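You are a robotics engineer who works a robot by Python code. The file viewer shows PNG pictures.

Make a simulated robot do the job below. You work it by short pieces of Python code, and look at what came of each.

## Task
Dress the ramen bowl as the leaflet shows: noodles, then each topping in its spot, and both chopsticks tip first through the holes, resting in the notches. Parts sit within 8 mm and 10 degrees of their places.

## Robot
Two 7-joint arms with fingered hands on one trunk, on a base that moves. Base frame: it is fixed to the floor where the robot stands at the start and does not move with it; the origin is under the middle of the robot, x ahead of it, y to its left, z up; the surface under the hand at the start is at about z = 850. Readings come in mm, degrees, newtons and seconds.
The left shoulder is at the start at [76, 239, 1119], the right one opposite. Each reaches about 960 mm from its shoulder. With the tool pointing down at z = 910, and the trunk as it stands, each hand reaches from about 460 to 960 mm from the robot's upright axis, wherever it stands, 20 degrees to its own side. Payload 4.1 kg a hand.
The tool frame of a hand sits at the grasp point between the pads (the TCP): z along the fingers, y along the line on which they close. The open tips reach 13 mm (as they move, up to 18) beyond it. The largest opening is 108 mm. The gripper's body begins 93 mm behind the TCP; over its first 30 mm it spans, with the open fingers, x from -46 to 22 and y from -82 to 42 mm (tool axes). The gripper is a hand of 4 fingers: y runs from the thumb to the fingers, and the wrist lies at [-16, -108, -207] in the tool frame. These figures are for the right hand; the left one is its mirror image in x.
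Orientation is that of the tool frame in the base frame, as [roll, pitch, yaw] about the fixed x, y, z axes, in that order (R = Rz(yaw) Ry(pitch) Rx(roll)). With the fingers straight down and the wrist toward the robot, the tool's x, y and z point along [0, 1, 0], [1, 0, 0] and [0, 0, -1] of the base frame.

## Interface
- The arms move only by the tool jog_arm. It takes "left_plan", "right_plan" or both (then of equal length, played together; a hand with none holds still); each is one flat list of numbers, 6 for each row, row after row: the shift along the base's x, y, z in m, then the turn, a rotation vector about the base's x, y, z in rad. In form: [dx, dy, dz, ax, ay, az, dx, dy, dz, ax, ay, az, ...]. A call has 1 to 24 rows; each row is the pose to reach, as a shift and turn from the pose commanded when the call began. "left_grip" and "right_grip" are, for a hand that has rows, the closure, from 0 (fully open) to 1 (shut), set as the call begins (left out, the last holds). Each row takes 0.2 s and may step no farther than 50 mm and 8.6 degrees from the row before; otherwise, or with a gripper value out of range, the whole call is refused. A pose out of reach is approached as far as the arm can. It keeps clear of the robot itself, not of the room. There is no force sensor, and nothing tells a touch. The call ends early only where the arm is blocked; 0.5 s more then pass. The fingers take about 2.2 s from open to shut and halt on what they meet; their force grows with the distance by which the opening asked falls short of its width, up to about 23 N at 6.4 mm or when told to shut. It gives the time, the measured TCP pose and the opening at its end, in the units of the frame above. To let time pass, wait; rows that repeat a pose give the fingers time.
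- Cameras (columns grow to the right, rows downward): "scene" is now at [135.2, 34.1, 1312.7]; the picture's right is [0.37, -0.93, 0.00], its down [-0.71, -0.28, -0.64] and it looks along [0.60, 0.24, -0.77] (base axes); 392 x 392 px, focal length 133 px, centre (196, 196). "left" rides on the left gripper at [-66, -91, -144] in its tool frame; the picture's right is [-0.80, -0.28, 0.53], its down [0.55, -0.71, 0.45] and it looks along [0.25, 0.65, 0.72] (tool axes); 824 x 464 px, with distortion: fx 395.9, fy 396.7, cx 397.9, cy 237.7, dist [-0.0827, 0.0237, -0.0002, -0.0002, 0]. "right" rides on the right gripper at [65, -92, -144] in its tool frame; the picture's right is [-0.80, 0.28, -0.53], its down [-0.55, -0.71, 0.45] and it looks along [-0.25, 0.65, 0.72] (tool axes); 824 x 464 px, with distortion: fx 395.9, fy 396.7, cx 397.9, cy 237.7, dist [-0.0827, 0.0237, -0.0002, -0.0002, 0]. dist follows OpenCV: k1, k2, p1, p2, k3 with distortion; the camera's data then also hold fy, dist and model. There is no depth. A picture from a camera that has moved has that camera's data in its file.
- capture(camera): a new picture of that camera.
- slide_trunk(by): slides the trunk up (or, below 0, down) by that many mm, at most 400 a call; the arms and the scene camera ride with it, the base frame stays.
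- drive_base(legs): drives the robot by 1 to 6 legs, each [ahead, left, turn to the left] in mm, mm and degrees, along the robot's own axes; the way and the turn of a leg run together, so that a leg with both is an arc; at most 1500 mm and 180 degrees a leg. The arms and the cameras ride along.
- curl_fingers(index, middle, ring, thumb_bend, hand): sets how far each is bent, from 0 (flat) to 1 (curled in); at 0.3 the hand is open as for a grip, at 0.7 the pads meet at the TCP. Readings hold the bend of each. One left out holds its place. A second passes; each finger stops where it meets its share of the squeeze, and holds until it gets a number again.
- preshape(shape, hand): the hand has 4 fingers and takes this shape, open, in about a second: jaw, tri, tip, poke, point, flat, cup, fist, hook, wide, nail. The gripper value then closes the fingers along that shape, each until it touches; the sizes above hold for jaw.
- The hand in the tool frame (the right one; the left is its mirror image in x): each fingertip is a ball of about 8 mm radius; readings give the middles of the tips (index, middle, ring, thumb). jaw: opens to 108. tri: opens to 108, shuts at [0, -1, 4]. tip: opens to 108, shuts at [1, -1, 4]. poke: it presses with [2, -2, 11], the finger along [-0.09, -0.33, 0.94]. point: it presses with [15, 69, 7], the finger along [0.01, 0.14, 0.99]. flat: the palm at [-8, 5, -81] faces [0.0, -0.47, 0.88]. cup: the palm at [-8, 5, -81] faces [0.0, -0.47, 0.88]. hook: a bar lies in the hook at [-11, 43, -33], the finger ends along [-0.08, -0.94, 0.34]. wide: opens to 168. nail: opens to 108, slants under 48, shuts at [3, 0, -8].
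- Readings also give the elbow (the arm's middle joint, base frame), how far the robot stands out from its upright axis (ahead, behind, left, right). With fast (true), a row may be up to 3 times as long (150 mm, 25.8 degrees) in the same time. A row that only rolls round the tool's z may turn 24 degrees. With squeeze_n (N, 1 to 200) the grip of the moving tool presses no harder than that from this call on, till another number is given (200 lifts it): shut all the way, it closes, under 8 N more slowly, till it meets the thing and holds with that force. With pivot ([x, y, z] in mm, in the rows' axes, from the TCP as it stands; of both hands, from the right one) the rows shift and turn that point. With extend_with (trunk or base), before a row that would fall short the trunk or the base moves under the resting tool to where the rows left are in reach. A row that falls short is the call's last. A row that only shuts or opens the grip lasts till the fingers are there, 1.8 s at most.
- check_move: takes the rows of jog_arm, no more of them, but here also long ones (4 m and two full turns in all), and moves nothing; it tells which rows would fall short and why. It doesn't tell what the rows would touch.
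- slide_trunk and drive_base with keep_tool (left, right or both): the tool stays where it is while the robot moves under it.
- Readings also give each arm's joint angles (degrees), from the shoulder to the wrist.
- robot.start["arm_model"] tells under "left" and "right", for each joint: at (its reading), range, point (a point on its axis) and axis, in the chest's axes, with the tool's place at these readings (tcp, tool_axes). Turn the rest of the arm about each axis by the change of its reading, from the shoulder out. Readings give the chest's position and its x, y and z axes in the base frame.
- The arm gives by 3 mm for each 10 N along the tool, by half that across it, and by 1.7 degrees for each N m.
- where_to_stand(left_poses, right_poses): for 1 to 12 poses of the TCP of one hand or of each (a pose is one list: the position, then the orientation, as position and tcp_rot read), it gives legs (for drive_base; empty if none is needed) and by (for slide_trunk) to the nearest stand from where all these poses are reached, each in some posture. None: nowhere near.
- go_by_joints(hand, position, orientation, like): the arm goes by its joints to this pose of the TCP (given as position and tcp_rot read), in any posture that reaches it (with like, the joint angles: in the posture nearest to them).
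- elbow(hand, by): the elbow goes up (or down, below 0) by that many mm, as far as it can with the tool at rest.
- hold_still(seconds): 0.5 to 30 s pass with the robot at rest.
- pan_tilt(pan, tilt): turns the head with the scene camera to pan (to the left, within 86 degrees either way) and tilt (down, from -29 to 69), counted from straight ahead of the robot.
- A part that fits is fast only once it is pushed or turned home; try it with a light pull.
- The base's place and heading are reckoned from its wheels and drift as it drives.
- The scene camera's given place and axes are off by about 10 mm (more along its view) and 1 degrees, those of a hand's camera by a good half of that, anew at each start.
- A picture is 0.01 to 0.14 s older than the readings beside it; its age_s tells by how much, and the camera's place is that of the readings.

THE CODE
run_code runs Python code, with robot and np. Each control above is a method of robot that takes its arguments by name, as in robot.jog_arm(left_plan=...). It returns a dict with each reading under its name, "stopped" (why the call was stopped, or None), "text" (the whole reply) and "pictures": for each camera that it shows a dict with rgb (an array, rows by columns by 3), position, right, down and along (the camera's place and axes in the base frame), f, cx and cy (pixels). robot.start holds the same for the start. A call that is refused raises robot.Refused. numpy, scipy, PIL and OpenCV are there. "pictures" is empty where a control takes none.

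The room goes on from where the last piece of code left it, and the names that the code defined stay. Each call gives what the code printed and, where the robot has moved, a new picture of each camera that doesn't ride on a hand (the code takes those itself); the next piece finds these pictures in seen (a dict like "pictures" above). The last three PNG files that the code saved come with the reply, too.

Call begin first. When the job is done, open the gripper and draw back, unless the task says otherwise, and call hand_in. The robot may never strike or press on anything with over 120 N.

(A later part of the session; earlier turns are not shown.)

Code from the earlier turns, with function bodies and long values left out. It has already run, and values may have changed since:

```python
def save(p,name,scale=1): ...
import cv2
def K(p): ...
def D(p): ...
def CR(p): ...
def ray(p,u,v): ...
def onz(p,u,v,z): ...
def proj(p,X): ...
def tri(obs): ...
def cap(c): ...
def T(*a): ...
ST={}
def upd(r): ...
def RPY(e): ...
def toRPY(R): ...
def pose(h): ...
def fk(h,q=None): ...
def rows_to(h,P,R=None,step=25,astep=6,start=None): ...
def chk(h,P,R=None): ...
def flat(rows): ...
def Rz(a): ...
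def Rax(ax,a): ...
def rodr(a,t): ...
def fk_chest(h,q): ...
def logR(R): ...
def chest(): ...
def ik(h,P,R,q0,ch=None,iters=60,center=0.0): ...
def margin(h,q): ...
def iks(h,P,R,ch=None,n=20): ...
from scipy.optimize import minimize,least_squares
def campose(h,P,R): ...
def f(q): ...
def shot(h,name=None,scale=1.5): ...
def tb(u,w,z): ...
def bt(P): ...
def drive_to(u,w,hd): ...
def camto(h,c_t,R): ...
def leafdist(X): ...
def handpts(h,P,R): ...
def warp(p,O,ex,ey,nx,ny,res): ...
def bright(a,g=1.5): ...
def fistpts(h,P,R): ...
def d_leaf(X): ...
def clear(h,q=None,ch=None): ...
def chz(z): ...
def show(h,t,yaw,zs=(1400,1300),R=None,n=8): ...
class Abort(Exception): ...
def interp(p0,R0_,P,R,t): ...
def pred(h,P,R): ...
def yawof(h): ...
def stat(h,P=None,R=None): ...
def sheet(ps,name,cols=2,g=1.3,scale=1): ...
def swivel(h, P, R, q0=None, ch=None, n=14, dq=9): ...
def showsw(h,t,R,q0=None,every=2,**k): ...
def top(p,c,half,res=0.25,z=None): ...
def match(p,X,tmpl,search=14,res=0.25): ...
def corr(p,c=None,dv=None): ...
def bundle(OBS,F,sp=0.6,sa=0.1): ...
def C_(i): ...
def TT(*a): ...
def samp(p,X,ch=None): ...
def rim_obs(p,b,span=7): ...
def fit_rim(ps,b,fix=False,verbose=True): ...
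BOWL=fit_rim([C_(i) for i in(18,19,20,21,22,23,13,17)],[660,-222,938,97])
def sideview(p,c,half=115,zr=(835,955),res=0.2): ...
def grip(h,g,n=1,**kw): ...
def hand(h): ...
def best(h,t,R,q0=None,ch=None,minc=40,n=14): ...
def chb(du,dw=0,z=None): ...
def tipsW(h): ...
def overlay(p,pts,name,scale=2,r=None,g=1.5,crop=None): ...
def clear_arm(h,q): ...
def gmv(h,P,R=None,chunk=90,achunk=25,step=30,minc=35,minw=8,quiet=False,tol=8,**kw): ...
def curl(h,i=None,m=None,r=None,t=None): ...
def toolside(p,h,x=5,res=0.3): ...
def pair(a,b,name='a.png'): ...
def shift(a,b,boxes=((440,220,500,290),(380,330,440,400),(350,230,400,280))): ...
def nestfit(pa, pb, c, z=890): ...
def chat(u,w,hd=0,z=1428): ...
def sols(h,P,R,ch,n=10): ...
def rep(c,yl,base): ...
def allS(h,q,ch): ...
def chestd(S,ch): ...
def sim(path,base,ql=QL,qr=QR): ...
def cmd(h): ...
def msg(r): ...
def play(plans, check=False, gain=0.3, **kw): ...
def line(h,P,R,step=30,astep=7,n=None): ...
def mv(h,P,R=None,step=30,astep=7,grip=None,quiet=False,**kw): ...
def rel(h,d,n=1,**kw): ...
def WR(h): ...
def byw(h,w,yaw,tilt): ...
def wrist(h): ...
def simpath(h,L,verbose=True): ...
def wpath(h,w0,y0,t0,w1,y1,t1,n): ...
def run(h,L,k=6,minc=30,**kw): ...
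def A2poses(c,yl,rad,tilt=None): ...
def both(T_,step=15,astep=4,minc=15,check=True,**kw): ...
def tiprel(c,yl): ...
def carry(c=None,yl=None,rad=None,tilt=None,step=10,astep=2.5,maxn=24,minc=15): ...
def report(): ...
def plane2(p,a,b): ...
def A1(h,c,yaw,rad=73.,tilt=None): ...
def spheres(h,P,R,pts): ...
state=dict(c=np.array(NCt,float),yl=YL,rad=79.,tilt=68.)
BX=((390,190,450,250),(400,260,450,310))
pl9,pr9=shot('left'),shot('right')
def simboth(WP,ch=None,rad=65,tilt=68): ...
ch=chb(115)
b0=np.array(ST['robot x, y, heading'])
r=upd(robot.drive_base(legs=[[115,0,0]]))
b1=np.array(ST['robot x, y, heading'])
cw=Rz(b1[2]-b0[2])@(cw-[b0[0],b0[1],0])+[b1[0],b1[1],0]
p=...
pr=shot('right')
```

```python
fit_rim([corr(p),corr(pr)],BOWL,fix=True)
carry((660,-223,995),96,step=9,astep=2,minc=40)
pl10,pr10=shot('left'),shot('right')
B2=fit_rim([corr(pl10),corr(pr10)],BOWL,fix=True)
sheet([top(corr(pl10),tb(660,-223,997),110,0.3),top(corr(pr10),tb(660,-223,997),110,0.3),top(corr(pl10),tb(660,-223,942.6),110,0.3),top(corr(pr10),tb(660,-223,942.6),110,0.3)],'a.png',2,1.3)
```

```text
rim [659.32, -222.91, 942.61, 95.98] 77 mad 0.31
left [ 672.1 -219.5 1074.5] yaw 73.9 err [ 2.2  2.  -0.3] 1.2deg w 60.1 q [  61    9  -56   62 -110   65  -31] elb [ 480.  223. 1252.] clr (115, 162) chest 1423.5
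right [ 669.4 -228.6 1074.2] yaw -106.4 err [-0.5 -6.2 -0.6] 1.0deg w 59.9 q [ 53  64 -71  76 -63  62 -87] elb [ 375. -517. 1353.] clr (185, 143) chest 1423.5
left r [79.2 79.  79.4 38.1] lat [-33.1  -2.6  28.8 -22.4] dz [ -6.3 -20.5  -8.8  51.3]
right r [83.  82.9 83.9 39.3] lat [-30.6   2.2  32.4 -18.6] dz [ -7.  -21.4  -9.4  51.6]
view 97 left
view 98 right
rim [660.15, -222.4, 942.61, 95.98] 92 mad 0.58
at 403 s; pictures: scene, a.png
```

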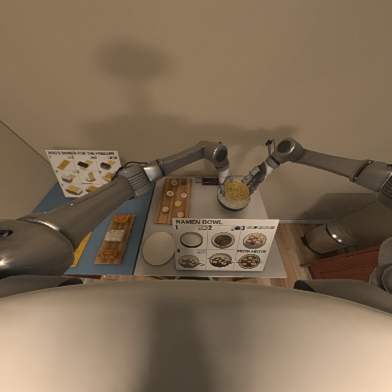

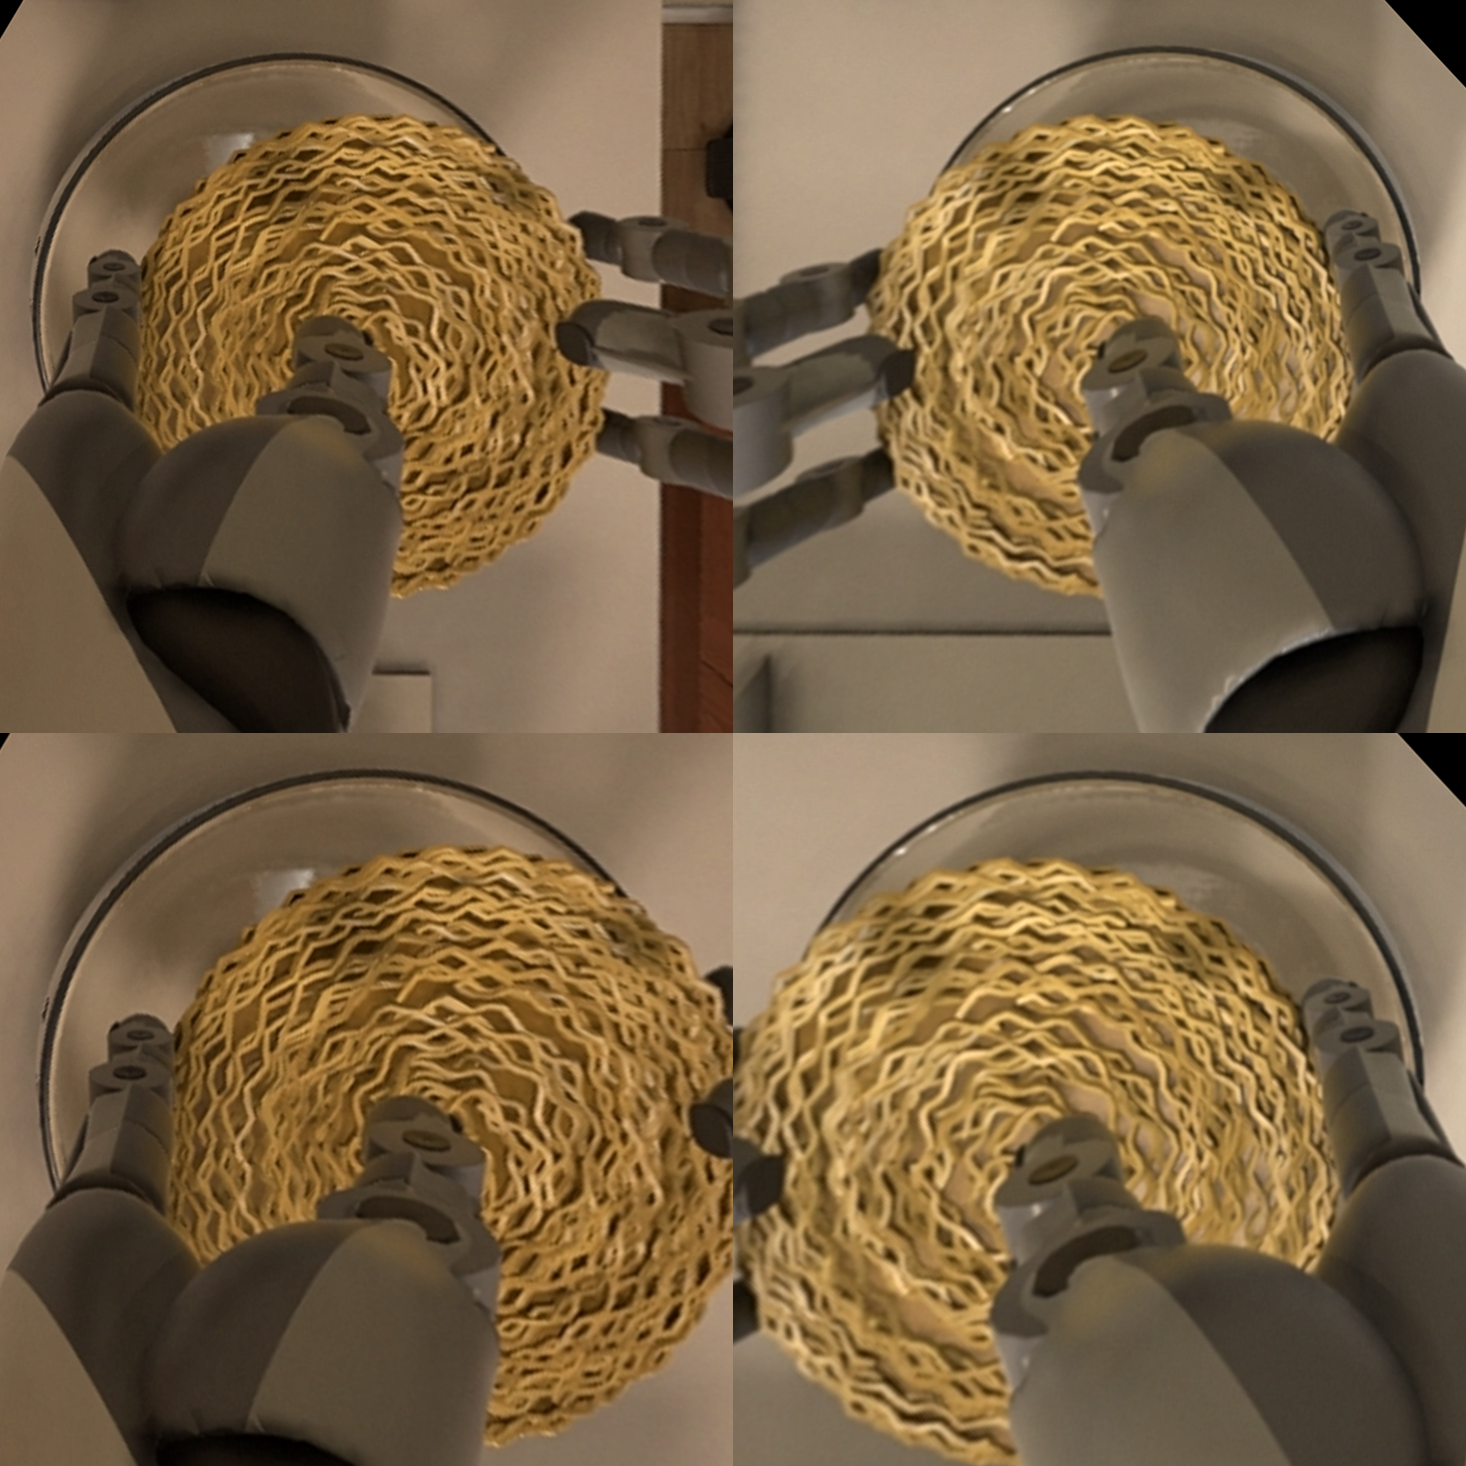

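```python
carry((659.3,-221,972),step=6)
carry(tilt=61.5)
p=shot('left');print(shift(pl10,p,BX))
carry((659.3,-221,945),step=5)
pl11,pr11=shot('left'),shot('right')
fit_rim([corr(pl11),corr(pr11)],BOWL,fix=True)
sheet([top(corr(pl11),tb(660,-223,942.6),110,0.3),top(corr(pr11),tb(660,-223,942.6),110,0.3)],'a.png',2,1.3)
```

```text
left [ 671.5 -219.2 1049.3] yaw 74.1 err [ 2.3  0.3 -2.5] 1.4deg w 58.5 q [  60    8  -56   60 -110   63  -33] elb [ 476.  224. 1240.] clr (102, 162) chest 1423.5
right [ 669.4 -226.9 1049.7] yaw -106.6 err [ 0.1 -6.5 -2.1] 1.3deg w 58.7 q [ 52  62 -71  74 -64  61 -88] elb [ 379. -514. 1341.] clr (171, 143) chest 1423.5
left r [77.9 77.7 76.8 36.8] lat [-33.   -2.5  27.8 -22.3] dz [ -8.2 -22.4  -9.7  49.2]
right r [83.8 83.1 84.3 39.9] lat [-30.7   1.2  32.4 -19. ] dz [ -8.3 -21.9 -10.6  50.1]
left [ 672.4 -227.4 1042. ] yaw 80.2 err [ 2.3  0.7 -2. ] 1.4deg w 60.2 q [  64    5  -59   56 -112   67  -31] elb [ 484.  192. 1260.] clr (110, 160) chest 1423.8
right [ 669.7 -217.8 1041.9] yaw -100.2 err [ 1.3 -6.  -2.1] 0.8deg w 59.0 q [ 56  62 -76  77 -69  59 -82] elb [ 393. -509. 1356.] clr (172, 145) chest 1423.8
left r [79.8 80.1 78.  32.8] lat [-33.8  -2.8  28.6 -22.4] dz [ -7.3 -20.5  -9.6  45.3]
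right r [84.  84.2 82.7 35.4] lat [-32.4  -0.6  29.9 -20.5] dz [ -8.1 -21.2 -10.1  45.5]
view 99 left
[(1.25, 3.75, 0.72), (3.0, 8.0, 0.38)]
left [ 671.4 -228.  1015.6] yaw 80.2 err [ 1.3  0.  -1.4] 1.4deg w 60.2 q [  62    4  -59   52 -112   65  -34] elb [ 478.  187. 1249.] clr (95, 159) chest 1423.8
right [ 669.5 -218.3 1017.2] yaw -99.8 err [ 1.1 -6.4  0.2] 0.8deg w 56.5 q [ 54  60 -77  74 -70  58 -83] elb [ 392. -501. 1338.] clr (155, 145) chest 1423.8
left r [78.8 79.5 76.6 31.7] lat [-32.8  -1.8  29.8 -21.4] dz [ -6.8 -19.9  -8.3  45.8]
right r [83.9 84.8 84.1 35.6] lat [-31.7  -0.8  30.4 -20.3] dz [ -5.8 -18.8  -7.4  47.8]
view 100 left
view 101 right
rim [659.44, -223.14, 942.61, 95.98] 92 mad 0.43
at 408 s; pictures: scene, a.png
```

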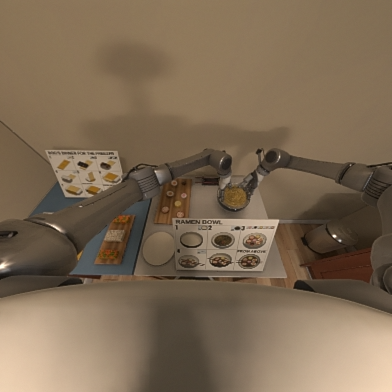

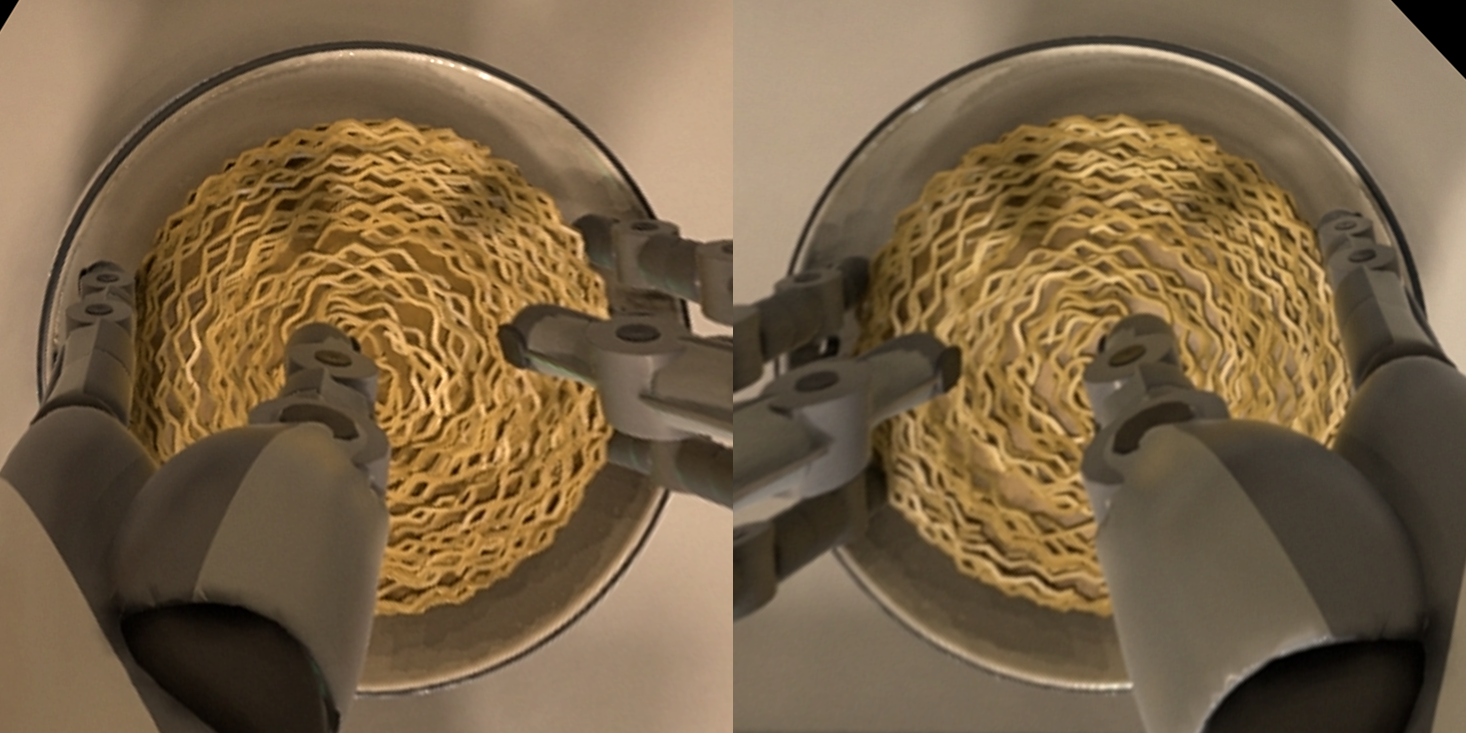

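```python
def zerr():
    T_=A2poses(state['c'],state['yl'],state['rad'],state['tilt']);return [pose(h)[0][2]-T_[h][0][2] for h in T_]
for z in(935,929,924,920):
    carry((659.3,-220,z),step=3)
    if np.mean(zerr())>0.8:print('contact?');break
pl12,pr12=shot('left'),shot('right')
fit_rim([corr(pl12),corr(pr12)],BOWL,fix=True)
sheet([top(corr(pl12),tb(660,-223,942.6),110,0.3),top(corr(pr12),tb(660,-223,942.6),110,0.3)],'a.png',2,1.3)
```

```text
left [ 671.9 -228.2 1005.3] yaw 79.7 err [ 1.8 -1.1 -1.7] 1.2deg w 57.4 q [  61    4  -60   51 -112   63  -34] elb [ 474.  187. 1246.] clr (88, 161) chest 1423.9
right [ 669.9 -217.3 1006.3] yaw -100.1 err [ 1.5 -6.5 -0.7] 0.9deg w 60.1 q [ 54  59 -77  73 -70  57 -84] elb [ 393. -498. 1332.] clr (148, 147) chest 1423.9
left r [81.6 80.7 81.9 31. ] lat [-33.7  -1.8  27.2 -21.9] dz [ -7.  -19.8  -8.7  45.4]
right r [81.7 81.  81.7 35.9] lat [-30.2  -0.6  30.2 -20.6] dz [ -7.3 -20.2  -8.9  46.9]
left [ 671.9 -225.5  998.9] yaw 80.5 err [ 1.8  1.5 -2.1] 1.3deg w 59.5 q [  61    4  -60   50 -112   63  -35] elb [ 472.  185. 1240.] clr (85, 161) chest 1423.8
right [ 668.3 -215.9 1000.8] yaw -100.3 err [-0.1 -5.  -0.2] 1.0deg w 59.2 q [ 53  59 -77  72 -70  57 -84] elb [ 396. -496. 1329.] clr (144, 148) chest 1423.8
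left r [77.9 77.2 80.3 33.1] lat [-32.9  -1.7  29.8 -21.8] dz [ -8.3 -20.4  -8.7  45.2]
right r [80.8 80.  83.5 33.7] lat [-29.1   0.6  32.9 -19. ] dz [ -6.9 -18.6  -7.6  47.5]
left [ 671.  -225.5  994.2] yaw 80.4 err [ 0.9  1.5 -1.8] 1.5deg w 58.7 q [  61    3  -60   50 -112   63  -35] elb [ 473.  184. 1244.] clr (82, 162) chest 1423.8
right [ 667.9 -216.6  995.1] yaw -100.0 err [-0.5 -5.7 -0.9] 1.1deg w 60.2 q [ 53  58 -77  72 -70  57 -85] elb [ 397. -494. 1329.] clr (142, 148) chest 1423.8
left r [77.9 75.8 79.2 32.7] lat [-32.3  -1.9  30.  -21.1] dz [ -7.7 -19.2  -8.   45.6]
right r [85.5 81.  84.5 34.1] lat [-29.1   0.9  33.2 -18.7] dz [ -6.9 -19.   -8.   46.9]
left [ 671.5 -226.7  989.9] yaw 80.7 err [ 1.4  0.4 -2.1] 1.7deg w 59.0 q [  61    3  -60   49 -112   62  -36] elb [ 472.  182. 1244.] clr (81, 161) chest 1423.8
right [ 667.8 -215.6  992.6] yaw -99.7 err [-0.6 -4.7  0.6] 1.1deg w 57.2 q [ 53  58 -77  71 -70  57 -85] elb [ 396. -492. 1322.] clr (140, 148) chest 1423.8
left r [78.5 75.  79.4 32.1] lat [-33.1  -1.8  28.7 -21.4] dz [ -6.8 -19.5  -8.4  45.4]
right r [85.1 80.1 82.1 33.4] lat [-29.7   0.5  31.8 -18.9] dz [ -6.  -17.4  -7.5  48.3]
view 102 left
view 103 right
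rim [657.03, -223.44, 942.61, 95.98] 94 mad 0.36
at 412 s; pictures: scene, a.png
```

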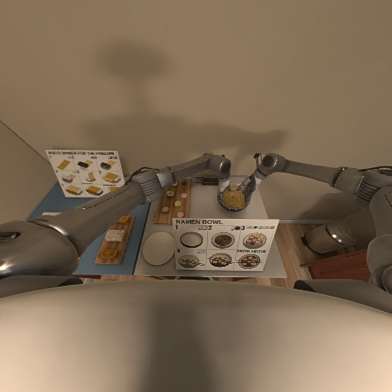

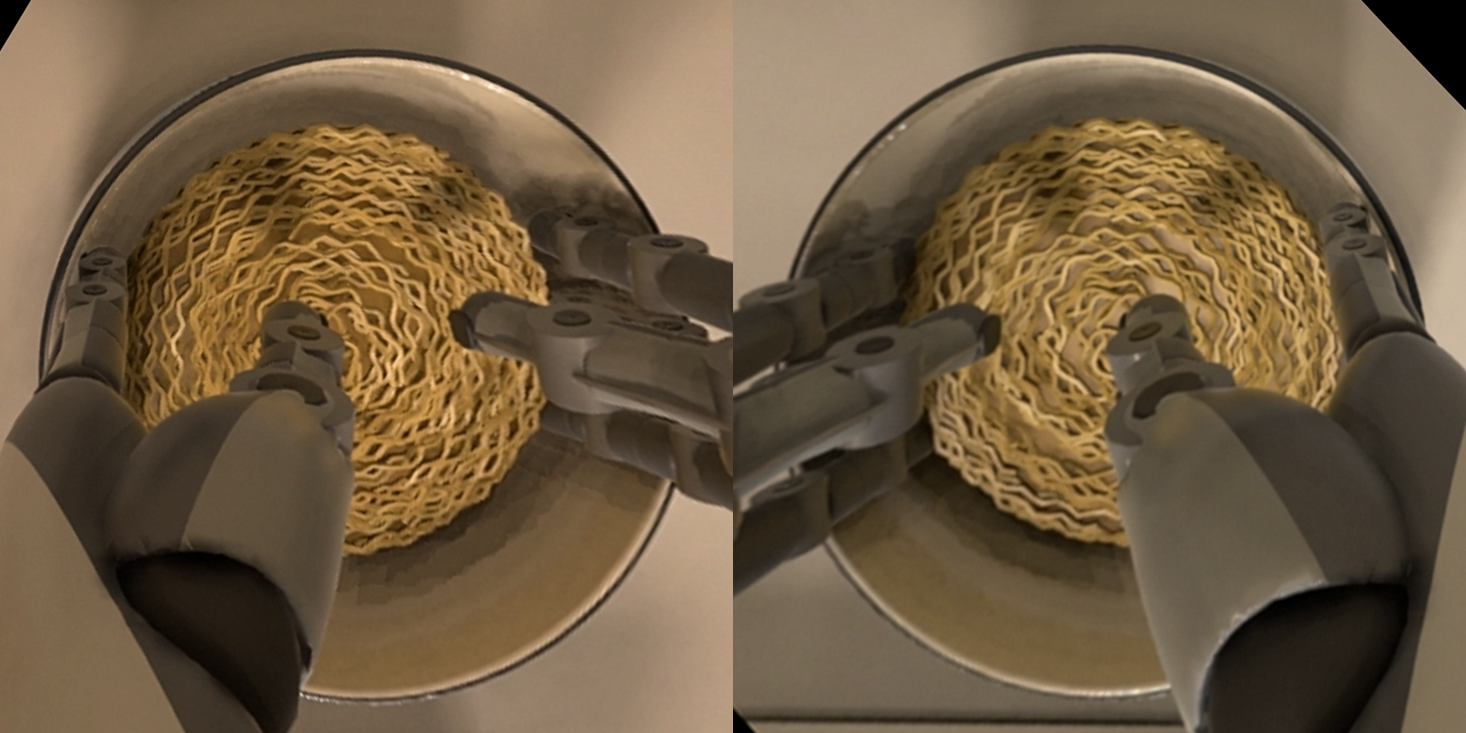

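```python
BX2=((400,200,460,260),)
for rad,tl in((68,60.5),(70.5,60),(72.5,59.5),(74,59)):
    carry(rad=rad,tilt=tl)
    upd(robot.hold_still(seconds=0.7))
    p=shot('left');print(rad,shift(pl12,p,BX2))
pl13,pr13=p,shot('right')
fit_rim([corr(pl13),corr(pr13)],BOWL,fix=True)
sheet([pl13,pr13],'a.png',1,1.5,1.2)
```

```text
left [ 670.6 -224.3  989.3] yaw 81.2 err [ 0.7  1.  -1.4] 1.4deg w 59.8 q [  61    3  -60   48 -112   63  -36] elb [ 470.  183. 1243.] clr (82, 160) chest 1423.8
right [ 667.5 -217.9  989.5] yaw -99.4 err [-1.1 -5.3 -1.2] 0.8deg w 59.9 q [ 53  58 -77  71 -71  57 -85] elb [ 396. -490. 1324.] clr (140, 147) chest 1423.8
left r [79.  75.2 78.4 33.6] lat [-30.5  -0.8  30.1 -20.7] dz [ -7.7 -20.2  -8.8  45. ]
right r [87.4 82.4 86.6 35.2] lat [-28.9   2.1  34.  -18.2] dz [ -7.8 -19.5  -8.7  45.6]
view 104 left
68 [(1.0, -1.25, 0.94)]
left [ 670.6 -224.6  988.5] yaw 81.1 err [ 0.9 -1.1 -1.6] 1.1deg w 59.6 q [  61    3  -60   48 -112   63  -36] elb [ 469.  178. 1243.] clr (83, 159) chest 1423.7
right [ 667.4 -219.1  990.2] yaw -99.7 err [-1.4 -4.7  0.1] 0.6deg w 57.3 q [ 53  58 -78  71 -71  57 -84] elb [ 396. -493. 1326.] clr (140, 146) chest 1423.7
left r [80.7 76.4 83.2 33.6] lat [-32.   -1.5  29.9 -20.9] dz [ -7.3 -19.4  -9.9  44.4]
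right r [86.8 80.  84.7 36. ] lat [-28.2   3.2  33.5 -17.7] dz [ -7.  -18.4  -7.7  46.3]
view 105 left
70.5 [(0.0, -0.25, 0.94)]
left [ 670.5 -224.9  989.5] yaw 81.4 err [ 0.9 -2.9  0.1] 0.8deg w 60.1 q [  61    3  -60   49 -112   63  -35] elb [ 473.  180. 1246.] clr (83, 160) chest 1423.7
right [ 667.4 -217.9  989. ] yaw -99.4 err [-1.5 -2.  -0.4] 0.3deg w 58.5 q [ 53  58 -78  71 -71  57 -84] elb [ 396. -493. 1326.] clr (140, 146) chest 1423.7
left r [81.9 78.5 81.5 33.3] lat [-32.1  -0.9  28.6 -20.6] dz [ -7.3 -18.5  -7.9  45.5]
right r [86.  79.  88.1 35.1] lat [-28.6   2.4  33.5 -18. ] dz [ -7.8 -19.9  -9.3  45.3]
view 106 left
72.5 [(2.0, 2.75, 0.95)]
left [ 671.6 -226.4  989.1] yaw 81.3 err [ 2.1 -5.2  0.3] 0.5deg w 55.8 q [  61    2  -60   48 -112   63  -35] elb [ 471.  177. 1243.] clr (82, 160) chest 1422.6
right [ 667.7 -218.6  988.2] yaw -98.7 err [-1.4 -1.8 -0.6] 0.2deg w 59.6 q [ 53  58 -78  71 -71  57 -84] elb [ 399. -492. 1327.] clr (139, 146) chest 1422.6
left r [79.2 74.7 82.  32.7] lat [-33.3  -1.6  29.8 -21.6] dz [ -6.  -18.7  -9.8  45.1]
right r [85.8 81.3 87.8 36.1] lat [-28.9   1.1  32.3 -18.4] dz [ -7.2 -19.6  -9.5  44.7]
view 107 left
74 [(1.5, 0.0, 0.96)]
view 108 right
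rim [657.84, -222.57, 942.61, 95.98] 97 mad 0.22
at 419 s; pictures: scene, a.png
```

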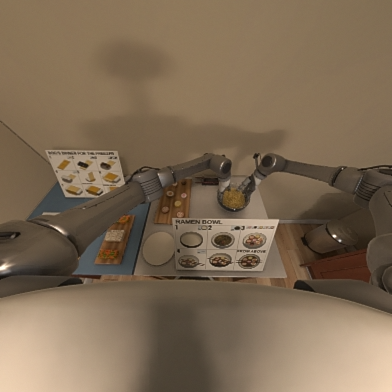

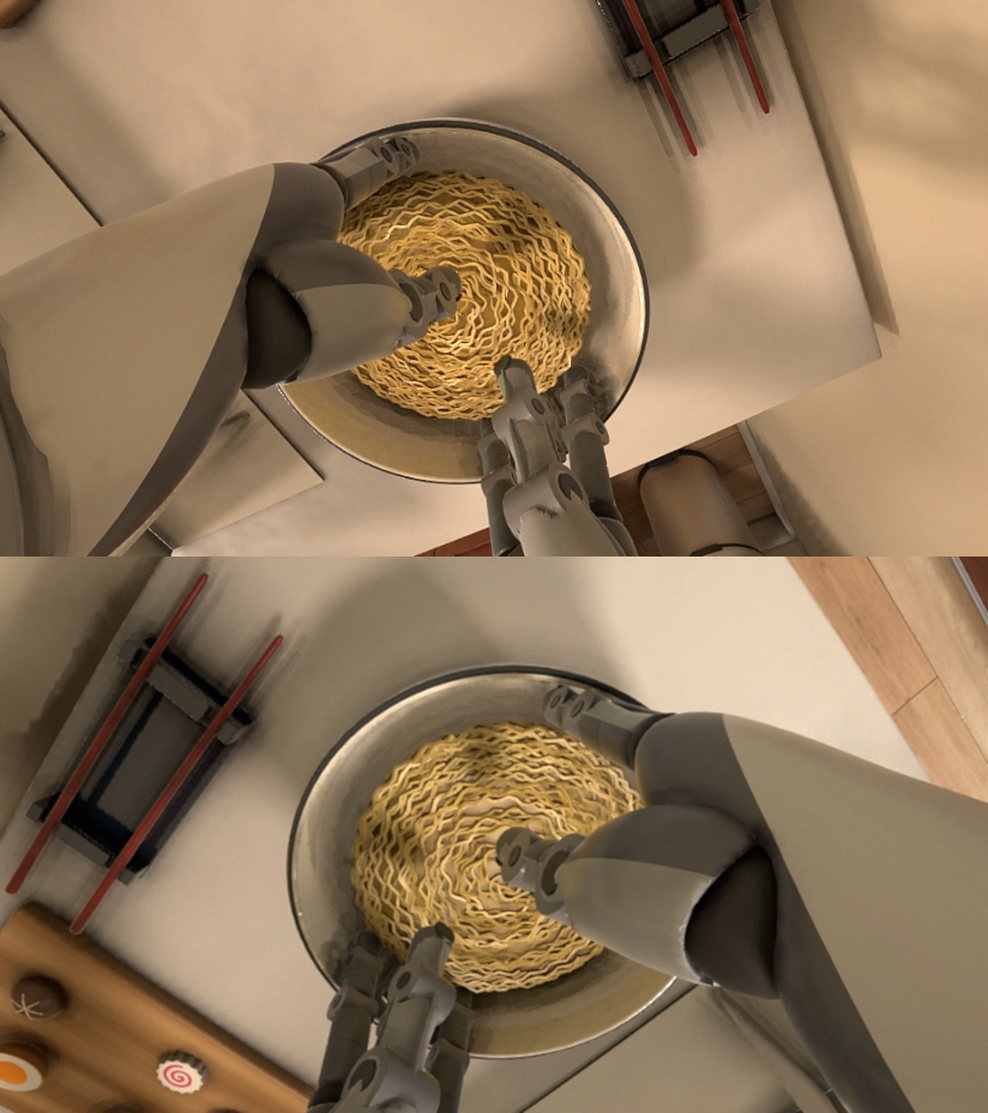

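```python
for z in(923,926,929,932):
    carry((659,-220.5,z),rad=75.5,step=1.5)
    upd(robot.hold_still(seconds=0.7))
    p=shot('left');s=shift(pl13,p,BX2);print(z,s)
    if s[0][2]<0.7 or abs(s[0][0])+abs(s[0][1])>10:break
pl14,pr14=p,shot('right')
sheet([pl14,pr14],'a.png',1,1.5,1.2)
```

```text
left [ 670.4 -224.5  990.9] yaw 80.8 err [ 1.4 -4.3 -0.9] 0.6deg w 59.8 q [  61    3  -60   50 -112   63  -35] elb [ 474.  182. 1242.] clr (82, 160) chest 1423.2
right [ 668.  -219.8  989.2] yaw -99.3 err [-0.9 -1.  -2.6] 0.8deg w 59.9 q [ 53  58 -77  71 -71  57 -85] elb [ 396. -492. 1328.] clr (142, 145) chest 1423.2
left r [82.4 78.4 83.6 34. ] lat [-32.8  -1.3  29.9 -21. ] dz [ -8.5 -21.6 -11.6  43.6]
right r [85.4 81.5 84.9 36.7] lat [-30.5   1.2  32.7 -18.9] dz [-10.9 -22.7 -11.9  42.3]
view 109 left
923 [(-1.25, 0.25, 0.97)]
left [ 671.4 -225.9  994.7] yaw 80.8 err [ 2.4 -5.7 -0.1] 0.5deg w 53.2 q [  61    3  -60   50 -112   63  -34] elb [ 473.  183. 1244.] clr (85, 161) chest 1423.8
right [ 666.3 -216.4  993.4] yaw -99.6 err [-2.6  2.3 -1.4] 0.8deg w 59.2 q [ 53  58 -77  72 -71  57 -84] elb [ 398. -495. 1328.] clr (142, 147) chest 1423.8
left r [81.6 76.7 77.6 33.4] lat [-32.4  -2.   29.  -21.8] dz [ -6.8 -20.9  -7.4  44.4]
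right r [84.3 80.6 83.9 33. ] lat [-28.5   3.5  34.1 -17.4] dz [ -9.3 -22.7 -10.7  43.5]
view 110 left
926 [(-2.75, 2.25, 0.91)]
left [ 673.  -224.5  995.8] yaw 80.7 err [ 4.  -4.4 -2. ] 0.4deg w 56.4 q [  62    3  -61   50 -112   63  -34] elb [ 476.  187. 1246.] clr (88, 160) chest 1423.7
right [ 666.3 -220.1  994.6] yaw -99.7 err [-2.6 -1.4 -3.2] 0.8deg w 59.1 q [ 53  58 -77  72 -71  57 -84] elb [ 394. -494. 1330.] clr (144, 146) chest 1423.7
left r [82.2 75.  78.  35.5] lat [-35.3  -4.5  26.8 -23.6] dz [ -9.3 -22.2 -10.2  42.6]
right r [84.4 83.  87.2 36. ] lat [-27.3   3.5  34.9 -17. ] dz [-10.7 -23.6 -12.5  41.7]
view 111 left
929 [(-0.25, 3.0, 0.93)]
left [ 670.7 -222.8  999.9] yaw 81.0 err [ 1.7 -2.6 -0.9] 0.2deg w 60.1 q [  62    4  -61   51 -112   64  -34] elb [ 478.  185. 1246.] clr (89, 160) chest 1423.7
right [ 668.9 -220.1  998.1] yaw -99.3 err [-0.  -1.3 -2.7] 0.6deg w 59.4 q [ 54  59 -77  72 -71  57 -84] elb [ 395. -493. 1330.] clr (147, 146) chest 1423.7
left r [82.3 78.7 83.  35.7] lat [-33.   -1.6  30.4 -21.4] dz [ -8.7 -20.7  -9.4  43.8]
right r [86.8 82.2 86.8 37.5] lat [-30.3   0.1  29.4 -19.7] dz [-10.7 -23.3 -11.9  42.3]
view 112 left
932 [(1.75, -0.25, 0.87)]
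view 113 right
at 426 s; pictures: scene, a.png
```

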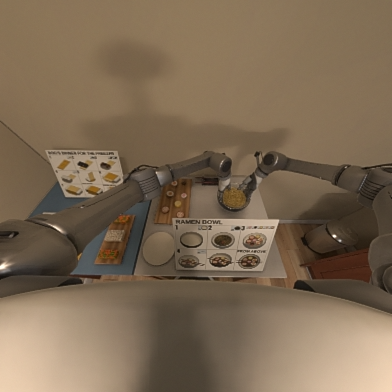

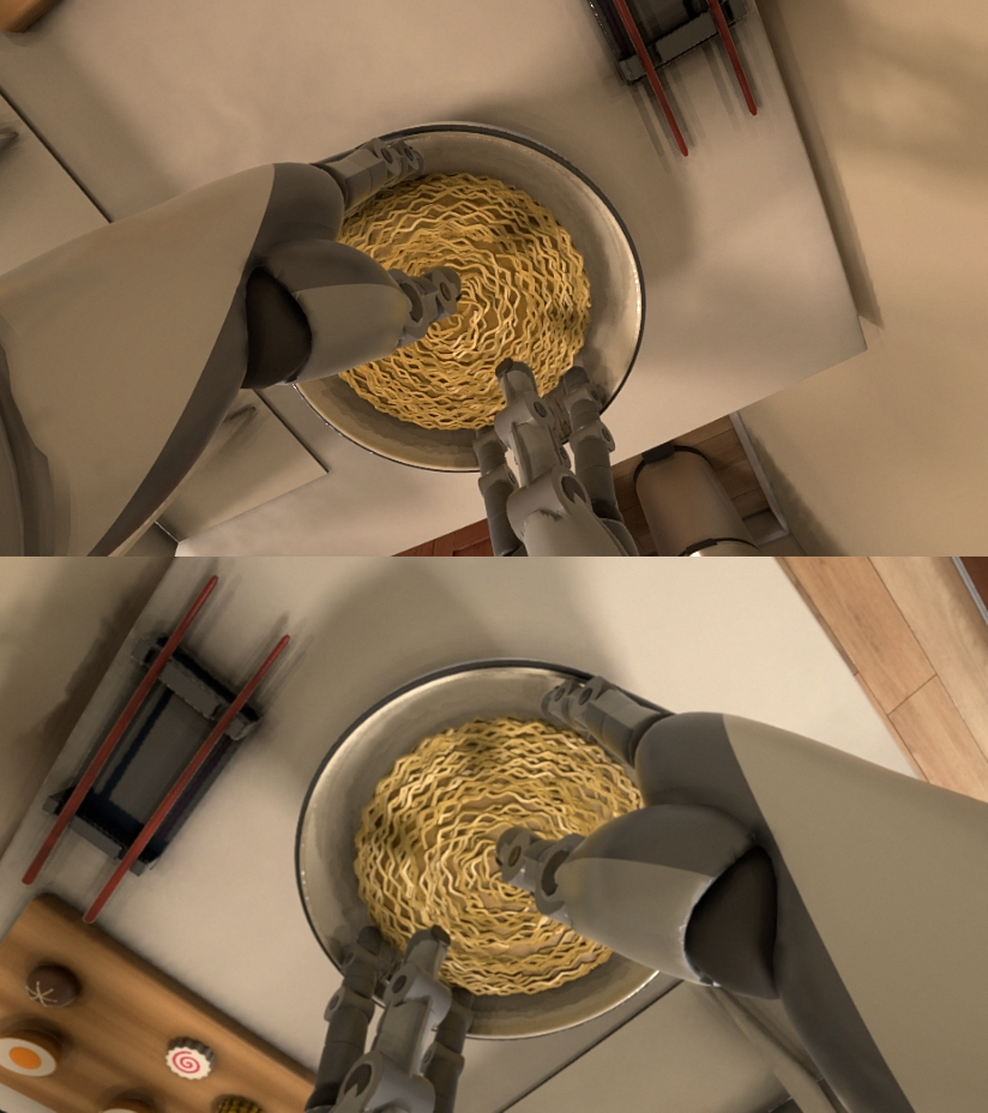

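```python
for rad,z in((77.5,931),(79.5,931),(81,932)):
    carry((658.5,-220.5,z),rad=rad,step=1.5)
    upd(robot.hold_still(seconds=0.7))
    p=shot('left');s=shift(pl14,p,BX2);print(rad,s)
    if s[0][2]<0.7 or abs(s[0][0])+abs(s[0][1])>10:break
pl15,pr15=p,shot('right')
sheet([pl15,pr15],'a.png',1,1.5,1.2)
```

```text
left [ 670.1 -224.2 1000.7] yaw 80.9 err [ 1.8 -6.   0.9] 0.6deg w 59.0 q [  62    4  -60   51 -112   64  -34] elb [ 478.  185. 1246.] clr (89, 161) chest 1423.8
right [ 668.4 -220.4  999.1] yaw -99.3 err [-0.2  0.3 -0.7] 0.6deg w 59.1 q [ 54  59 -77  72 -71  57 -84] elb [ 395. -493. 1330.] clr (147, 146) chest 1423.8
left r [81.7 76.9 80.3 34.4] lat [-32.2  -1.9  29.1 -21.2] dz [ -7.3 -18.6  -7.9  45.4]
right r [89.  84.1 85.5 37.9] lat [-32.    0.1  29.5 -19.7] dz [ -7.4 -21.4 -10.6  44.3]
view 114 left
77.5 [(-3.0, -4.0, 0.96)]
left [ 668.8 -222.7 1000.8] yaw 80.7 err [ 0.7 -6.5  1. ] 0.6deg w 58.9 q [  61    4  -59   52 -114   64  -34] elb [ 471.  186. 1243.] clr (85, 162) chest 1424.8
right [ 669.4 -220.3 1000.9] yaw -99.8 err [0.6 2.5 1.1] 1.1deg w 57.4 q [ 53  59 -77  72 -70  57 -84] elb [ 395. -493. 1330.] clr (146, 146) chest 1424.8
left r [81.9 79.2 81.6 35. ] lat [-29.9  -0.9  30.7 -20. ] dz [ -5.9 -19.1  -8.1  45.4]
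right r [85.2 82.2 85.2 38.1] lat [-30.5  -0.6  29.3 -20.6] dz [ -7.  -19.8  -9.   45.8]
view 115 left
79.5 [(-0.75, -3.25, 0.91)]
left [ 669.6 -223.6 1002.4] yaw 80.4 err [ 1.6 -8.9  1.6] 0.9deg w 55.1 q [  60    4  -59   52 -114   64  -34] elb [ 472.  189. 1243.] clr (85, 162) chest 1423.9
right [ 667.6 -221.5 1001.1] yaw -100.0 err [-1.3  2.7  0.3] 1.3deg w 57.6 q [ 53  59 -77  72 -70  58 -84] elb [ 394. -498. 1334.] clr (147, 147) chest 1423.9
left r [80.5 75.6 79.4 34.5] lat [-31.9  -1.1  29.4 -20.7] dz [ -6.6 -18.4  -7.9  45.9]
right r [84.2 83.7 87.3 38. ] lat [-29.5   2.3  34.3 -18.7] dz [ -7.8 -21.9  -9.9  44.9]
view 116 left
81 [(-2.0, -2.0, 0.88)]
view 117 right
at 431 s; pictures: scene, a.png
```

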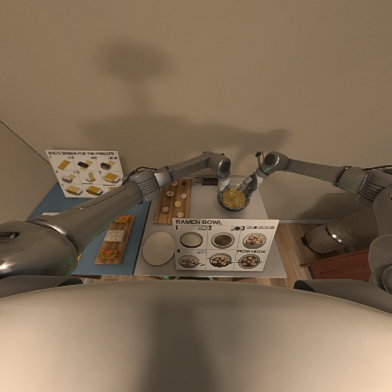

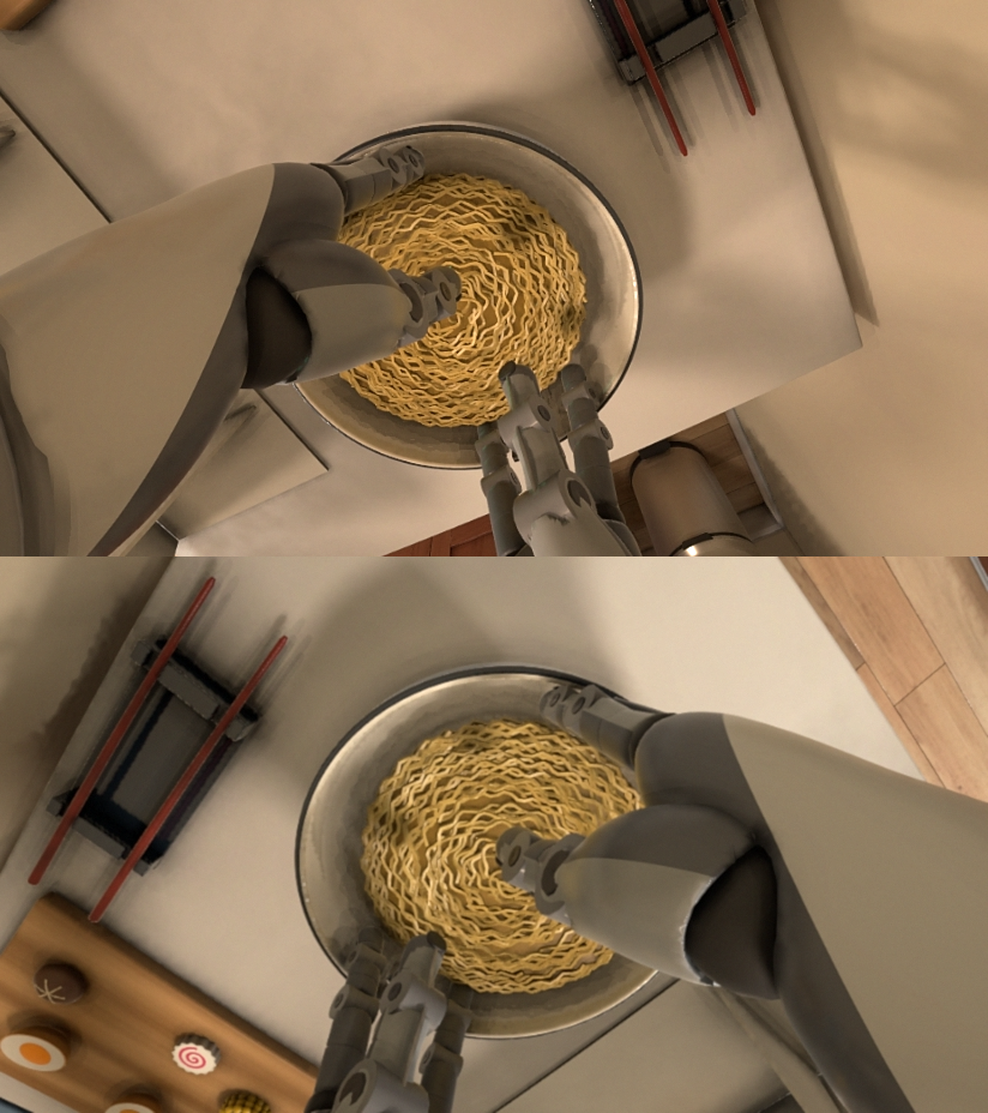

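```python
carry(rad=75.5)
pl16,pr16=shot('left'),shot('right')
def stereo_plane(pa,pb,c,zr,pts_=None,half=8,thr=0.6,verbose=True):
    A,B=corr(pa),corr(pb);out=[]
    hp=lambda im:(lambda g:cv2.GaussianBlur(g,(0,0),1.5)-cv2.GaussianBlur(g,(0,0),8))(im.astype(np.float32).mean(2))
    for du,dw in pts_ or [(a,b) for a in range(-50,60,20) for b in range(-50,60,20) if np.hypot(a,b)<60]:
        sc=[]
        for z in zr:
            X=tb(c[0]+du,c[1]+dw,z);a=top(A,X,half,0.4);b=top(B,X,half+3,0.4)
            if (a[...,0].astype(int)-a[...,2]).mean()<30 or (b[...,0].astype(int)-b[...,2]).mean()<30:sc.append(-1);continue
            m=cv2.matchTemplate(hp(b),hp(a),cv2.TM_CCOEFF_NORMED)
            d=B['position']-A['position'];d=bt(d)[:2];d/=np.linalg.norm(d)
            ys,xs=np.mgrid[:m.shape[0],:m.shape[1]];off=np.stack([-(ys-(m.shape[0]-1)/2),-(xs-(m.shape[1]-1)/2)],-1)
            sc.append(m[np.abs(off@d)<0.75].max())
        i=int(np.argmax(sc))
        if sc[i]>thr:out.append((du,dw,zr[i],sc[i]))
    out=np.array(out)
    if len(out)<4:print('few',out);return None
    s=least_squares(lambda x:x[0]+x[1]*out[:,0]+x[2]*out[:,1]-out[:,2],[np.median(out[:,2]),0,0],loss='cauchy',f_scale=1)
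    print('n',len(out),'z0 %.1f slope u %.1f w %.1f deg'%(s.x[0],np.degrees(np.arctan(s.x[1])),np.degrees(np.arctan(s.x[2]))),'res',np.round(np.median(np.abs(s.fun)),1))
    return s.x
stereo_plane(pl16,pr16,(658,-223),np.arange(885,945,0.7))
stereo_plane(pl12,pr12,(658,-223),np.arange(885,945,0.7))
fit_rim([corr(pl16),corr(pr16)],BOWL)
```

```text
left [ 670.  -227.2 1001.3] yaw 81.3 err [ 1.5 -7.1  0.5] 0.5deg w 59.8 q [  61    3  -59   51 -113   64  -34] elb [ 473.  181. 1246.] clr (85, 162) chest 1423.9
right [ 667.6 -217.8 1000.6] yaw -100.0 err [-0.8  0.9 -0.2] 0.9deg w 59.5 q [ 54  59 -77  72 -71  57 -83] elb [ 396. -495. 1331.] clr (145, 146) chest 1423.9
left r [79.2 80.  83.2 31.7] lat [-31.3   0.4  30.6 -20.5] dz [ -7.1 -20.4  -9.7  44.9]
right r [83.8 80.6 87.4 35.2] lat [-28.9   1.4  34.  -18.9] dz [ -8.1 -21.3 -10.2  44.6]
view 118 left
view 119 right
few []
n 11 z0 918.0 slope u 5.7 w 0.7 deg res 0.2
rim [655.11, -221.26, 941.98, 96.62] 99 mad 0.68
at 434 s; pictures: scene
```

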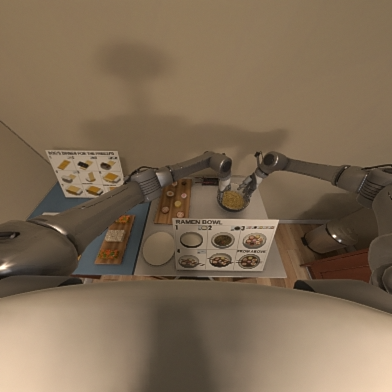

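```python
sheet([top(corr(p),tb(657,-222,z),110,0.33) for z in(922,) for p in(pl16,pr16)]+[top(corr(p),tb(657,-222,918),110,0.33) for p in(pl12,pr12)],'a.png',2,1.4)
stereo_plane(pl16,pr16,(658,-223),np.arange(885,945,0.7),half=5,thr=0.5)
stereo_plane(pl15,pr15,(658,-223),np.arange(885,945,0.7),half=5,thr=0.5)
stereo_plane(pl13,pr13,(658,-223),np.arange(885,945,0.7),half=5,thr=0.5)
```

```text
n 14 z0 897.1 slope u 11.0 w 5.1 deg res 16.1
n 19 z0 921.1 slope u -4.8 w -1.8 deg res 0.4
n 16 z0 917.1 slope u 6.1 w 1.0 deg res 0.5
at 434 s; pictures: a.png
```

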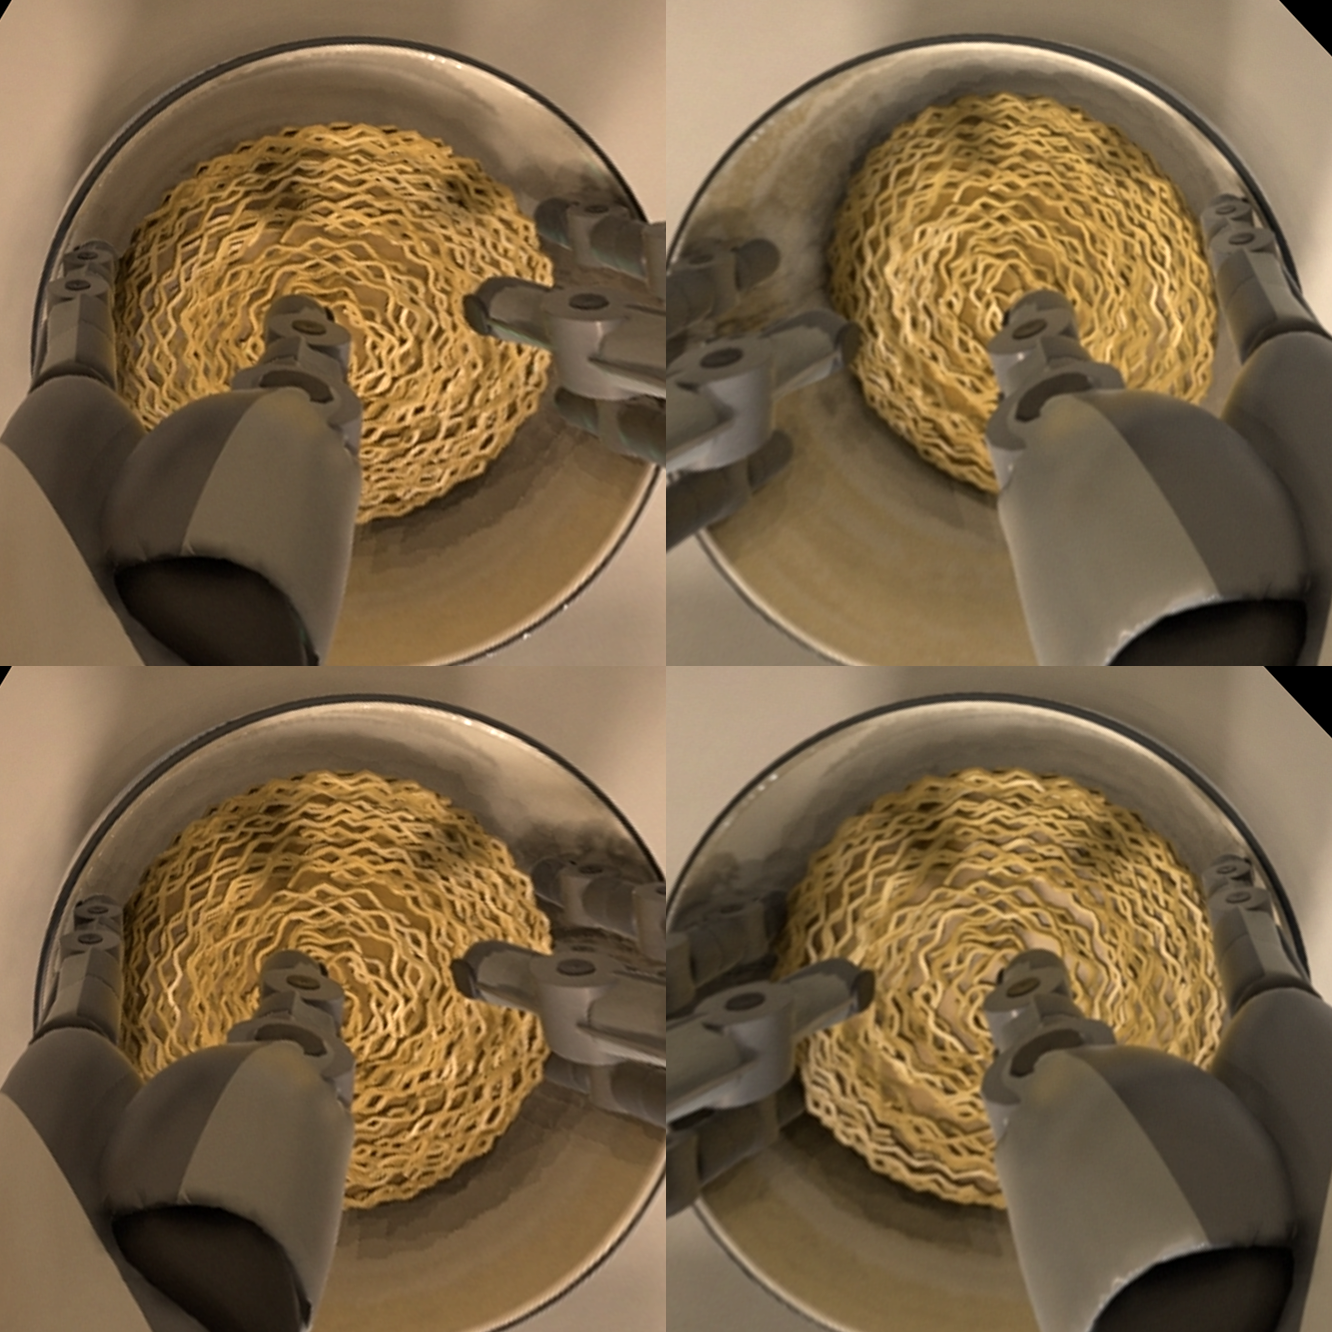

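```python
upd(robot.hold_still(seconds=1))
carry((657,-223,934),rad=68)
carry((657,-223,990),step=8)
carry(rad=85)
pl17,pr17=shot('left'),shot('right')
B3=fit_rim([corr(pl17),corr(pr17)],BOWL)
B3=fit_rim([corr(pl17),corr(pr17)],np.r_[B3[:2],BOWL[2:]],fix=True)
x=stereo_plane(pl17,pr17,B3[:2],np.arange(875,925,0.7),half=7,thr=0.55)
sheet([top(corr(p),tb(B3[0],B3[1],x[0]),110,0.3) for p in(pl17,pr17)],'a.png',2,1.4)
```

```text
left [ 669.  -234.2 1001.1] yaw 81.1 err [ 1.2 -4.  -1.7] 0.4deg w 58.1 q [  62    2  -59   49 -114   64  -34] elb [ 471.  174. 1249.] clr (86, 163) chest 1424.2
right [ 665.9 -215.5 1003.3] yaw -99.6 err [-0.2 -1.7  0.5] 0.7deg w 60.0 q [ 54  59 -77  73 -71  57 -82] elb [ 396. -498. 1334.] clr (146, 149) chest 1424.2
left r [76.5 72.2 76.8 28.8] lat [-31.4  -1.6  29.2 -20.9] dz [ -8.3 -21.4 -10.6  43. ]
right r [88.  69.5 81.4 31.4] lat [-31.    1.1  31.5 -19.3] dz [ -7.2 -19.4  -8.8  45.4]
left [ 667.3 -231.2 1059.2] yaw 81.5 err [-0.5 -1.   0.4] 0.5deg w 57.5 q [  65    5  -58   56 -112   70  -29] elb [ 488.  185. 1271.] clr (120, 164) chest 1424.1
right [ 665.7 -214.6 1058.2] yaw -98.9 err [-0.3 -0.8 -0.6] 0.2deg w 60.3 q [ 58  63 -76  79 -71  61 -78] elb [ 394. -507. 1368.] clr (180, 149) chest 1424.1
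left r [79.2 75.8 79.3 30.1] lat [-29.7   0.1  31.5 -19.4] dz [ -5.8 -18.9  -7.4  45.3]
right r [79.7 69.4 81.1 30.9] lat [-30.6   0.7  31.1 -19.4] dz [ -7.1 -19.9  -9.3  44.7]
left [ 667.1 -215.6 1058.6] yaw 81.5 err [ 1.1 -2.4 -0.2] 0.5deg w 57.5 q [  64    8  -59   60 -112   70  -28] elb [ 489.  206. 1270.] clr (122, 167) chest 1424.1
right [ 668.5 -230.9 1058.3] yaw -99.0 err [ 0.6 -0.2 -0.5] 0.2deg w 60.3 q [ 57  64 -76  78 -70  62 -81] elb [ 388. -512. 1366.] clr (184, 148) chest 1424.1
left r [94.2 91.3 93.3 43.9] lat [-31.1  -1.4  30.1 -20.8] dz [ -6.4 -19.5  -8.   44.7]
right r [95.4 85.9 96.3 45.4] lat [-31.5  -0.1  30.2 -20.3] dz [ -7.1 -19.8  -9.1  44.7]
view 120 left
view 121 right
rim [656.06, -229.12, 941.86, 96.59] 103 mad 0.22
rim [656.4, -229.01, 942.61, 95.98] 104 mad 0.23
n 24 z0 892.4 slope u -0.3 w 0.1 deg res 0.4
at 441 s; pictures: scene, a.png
```

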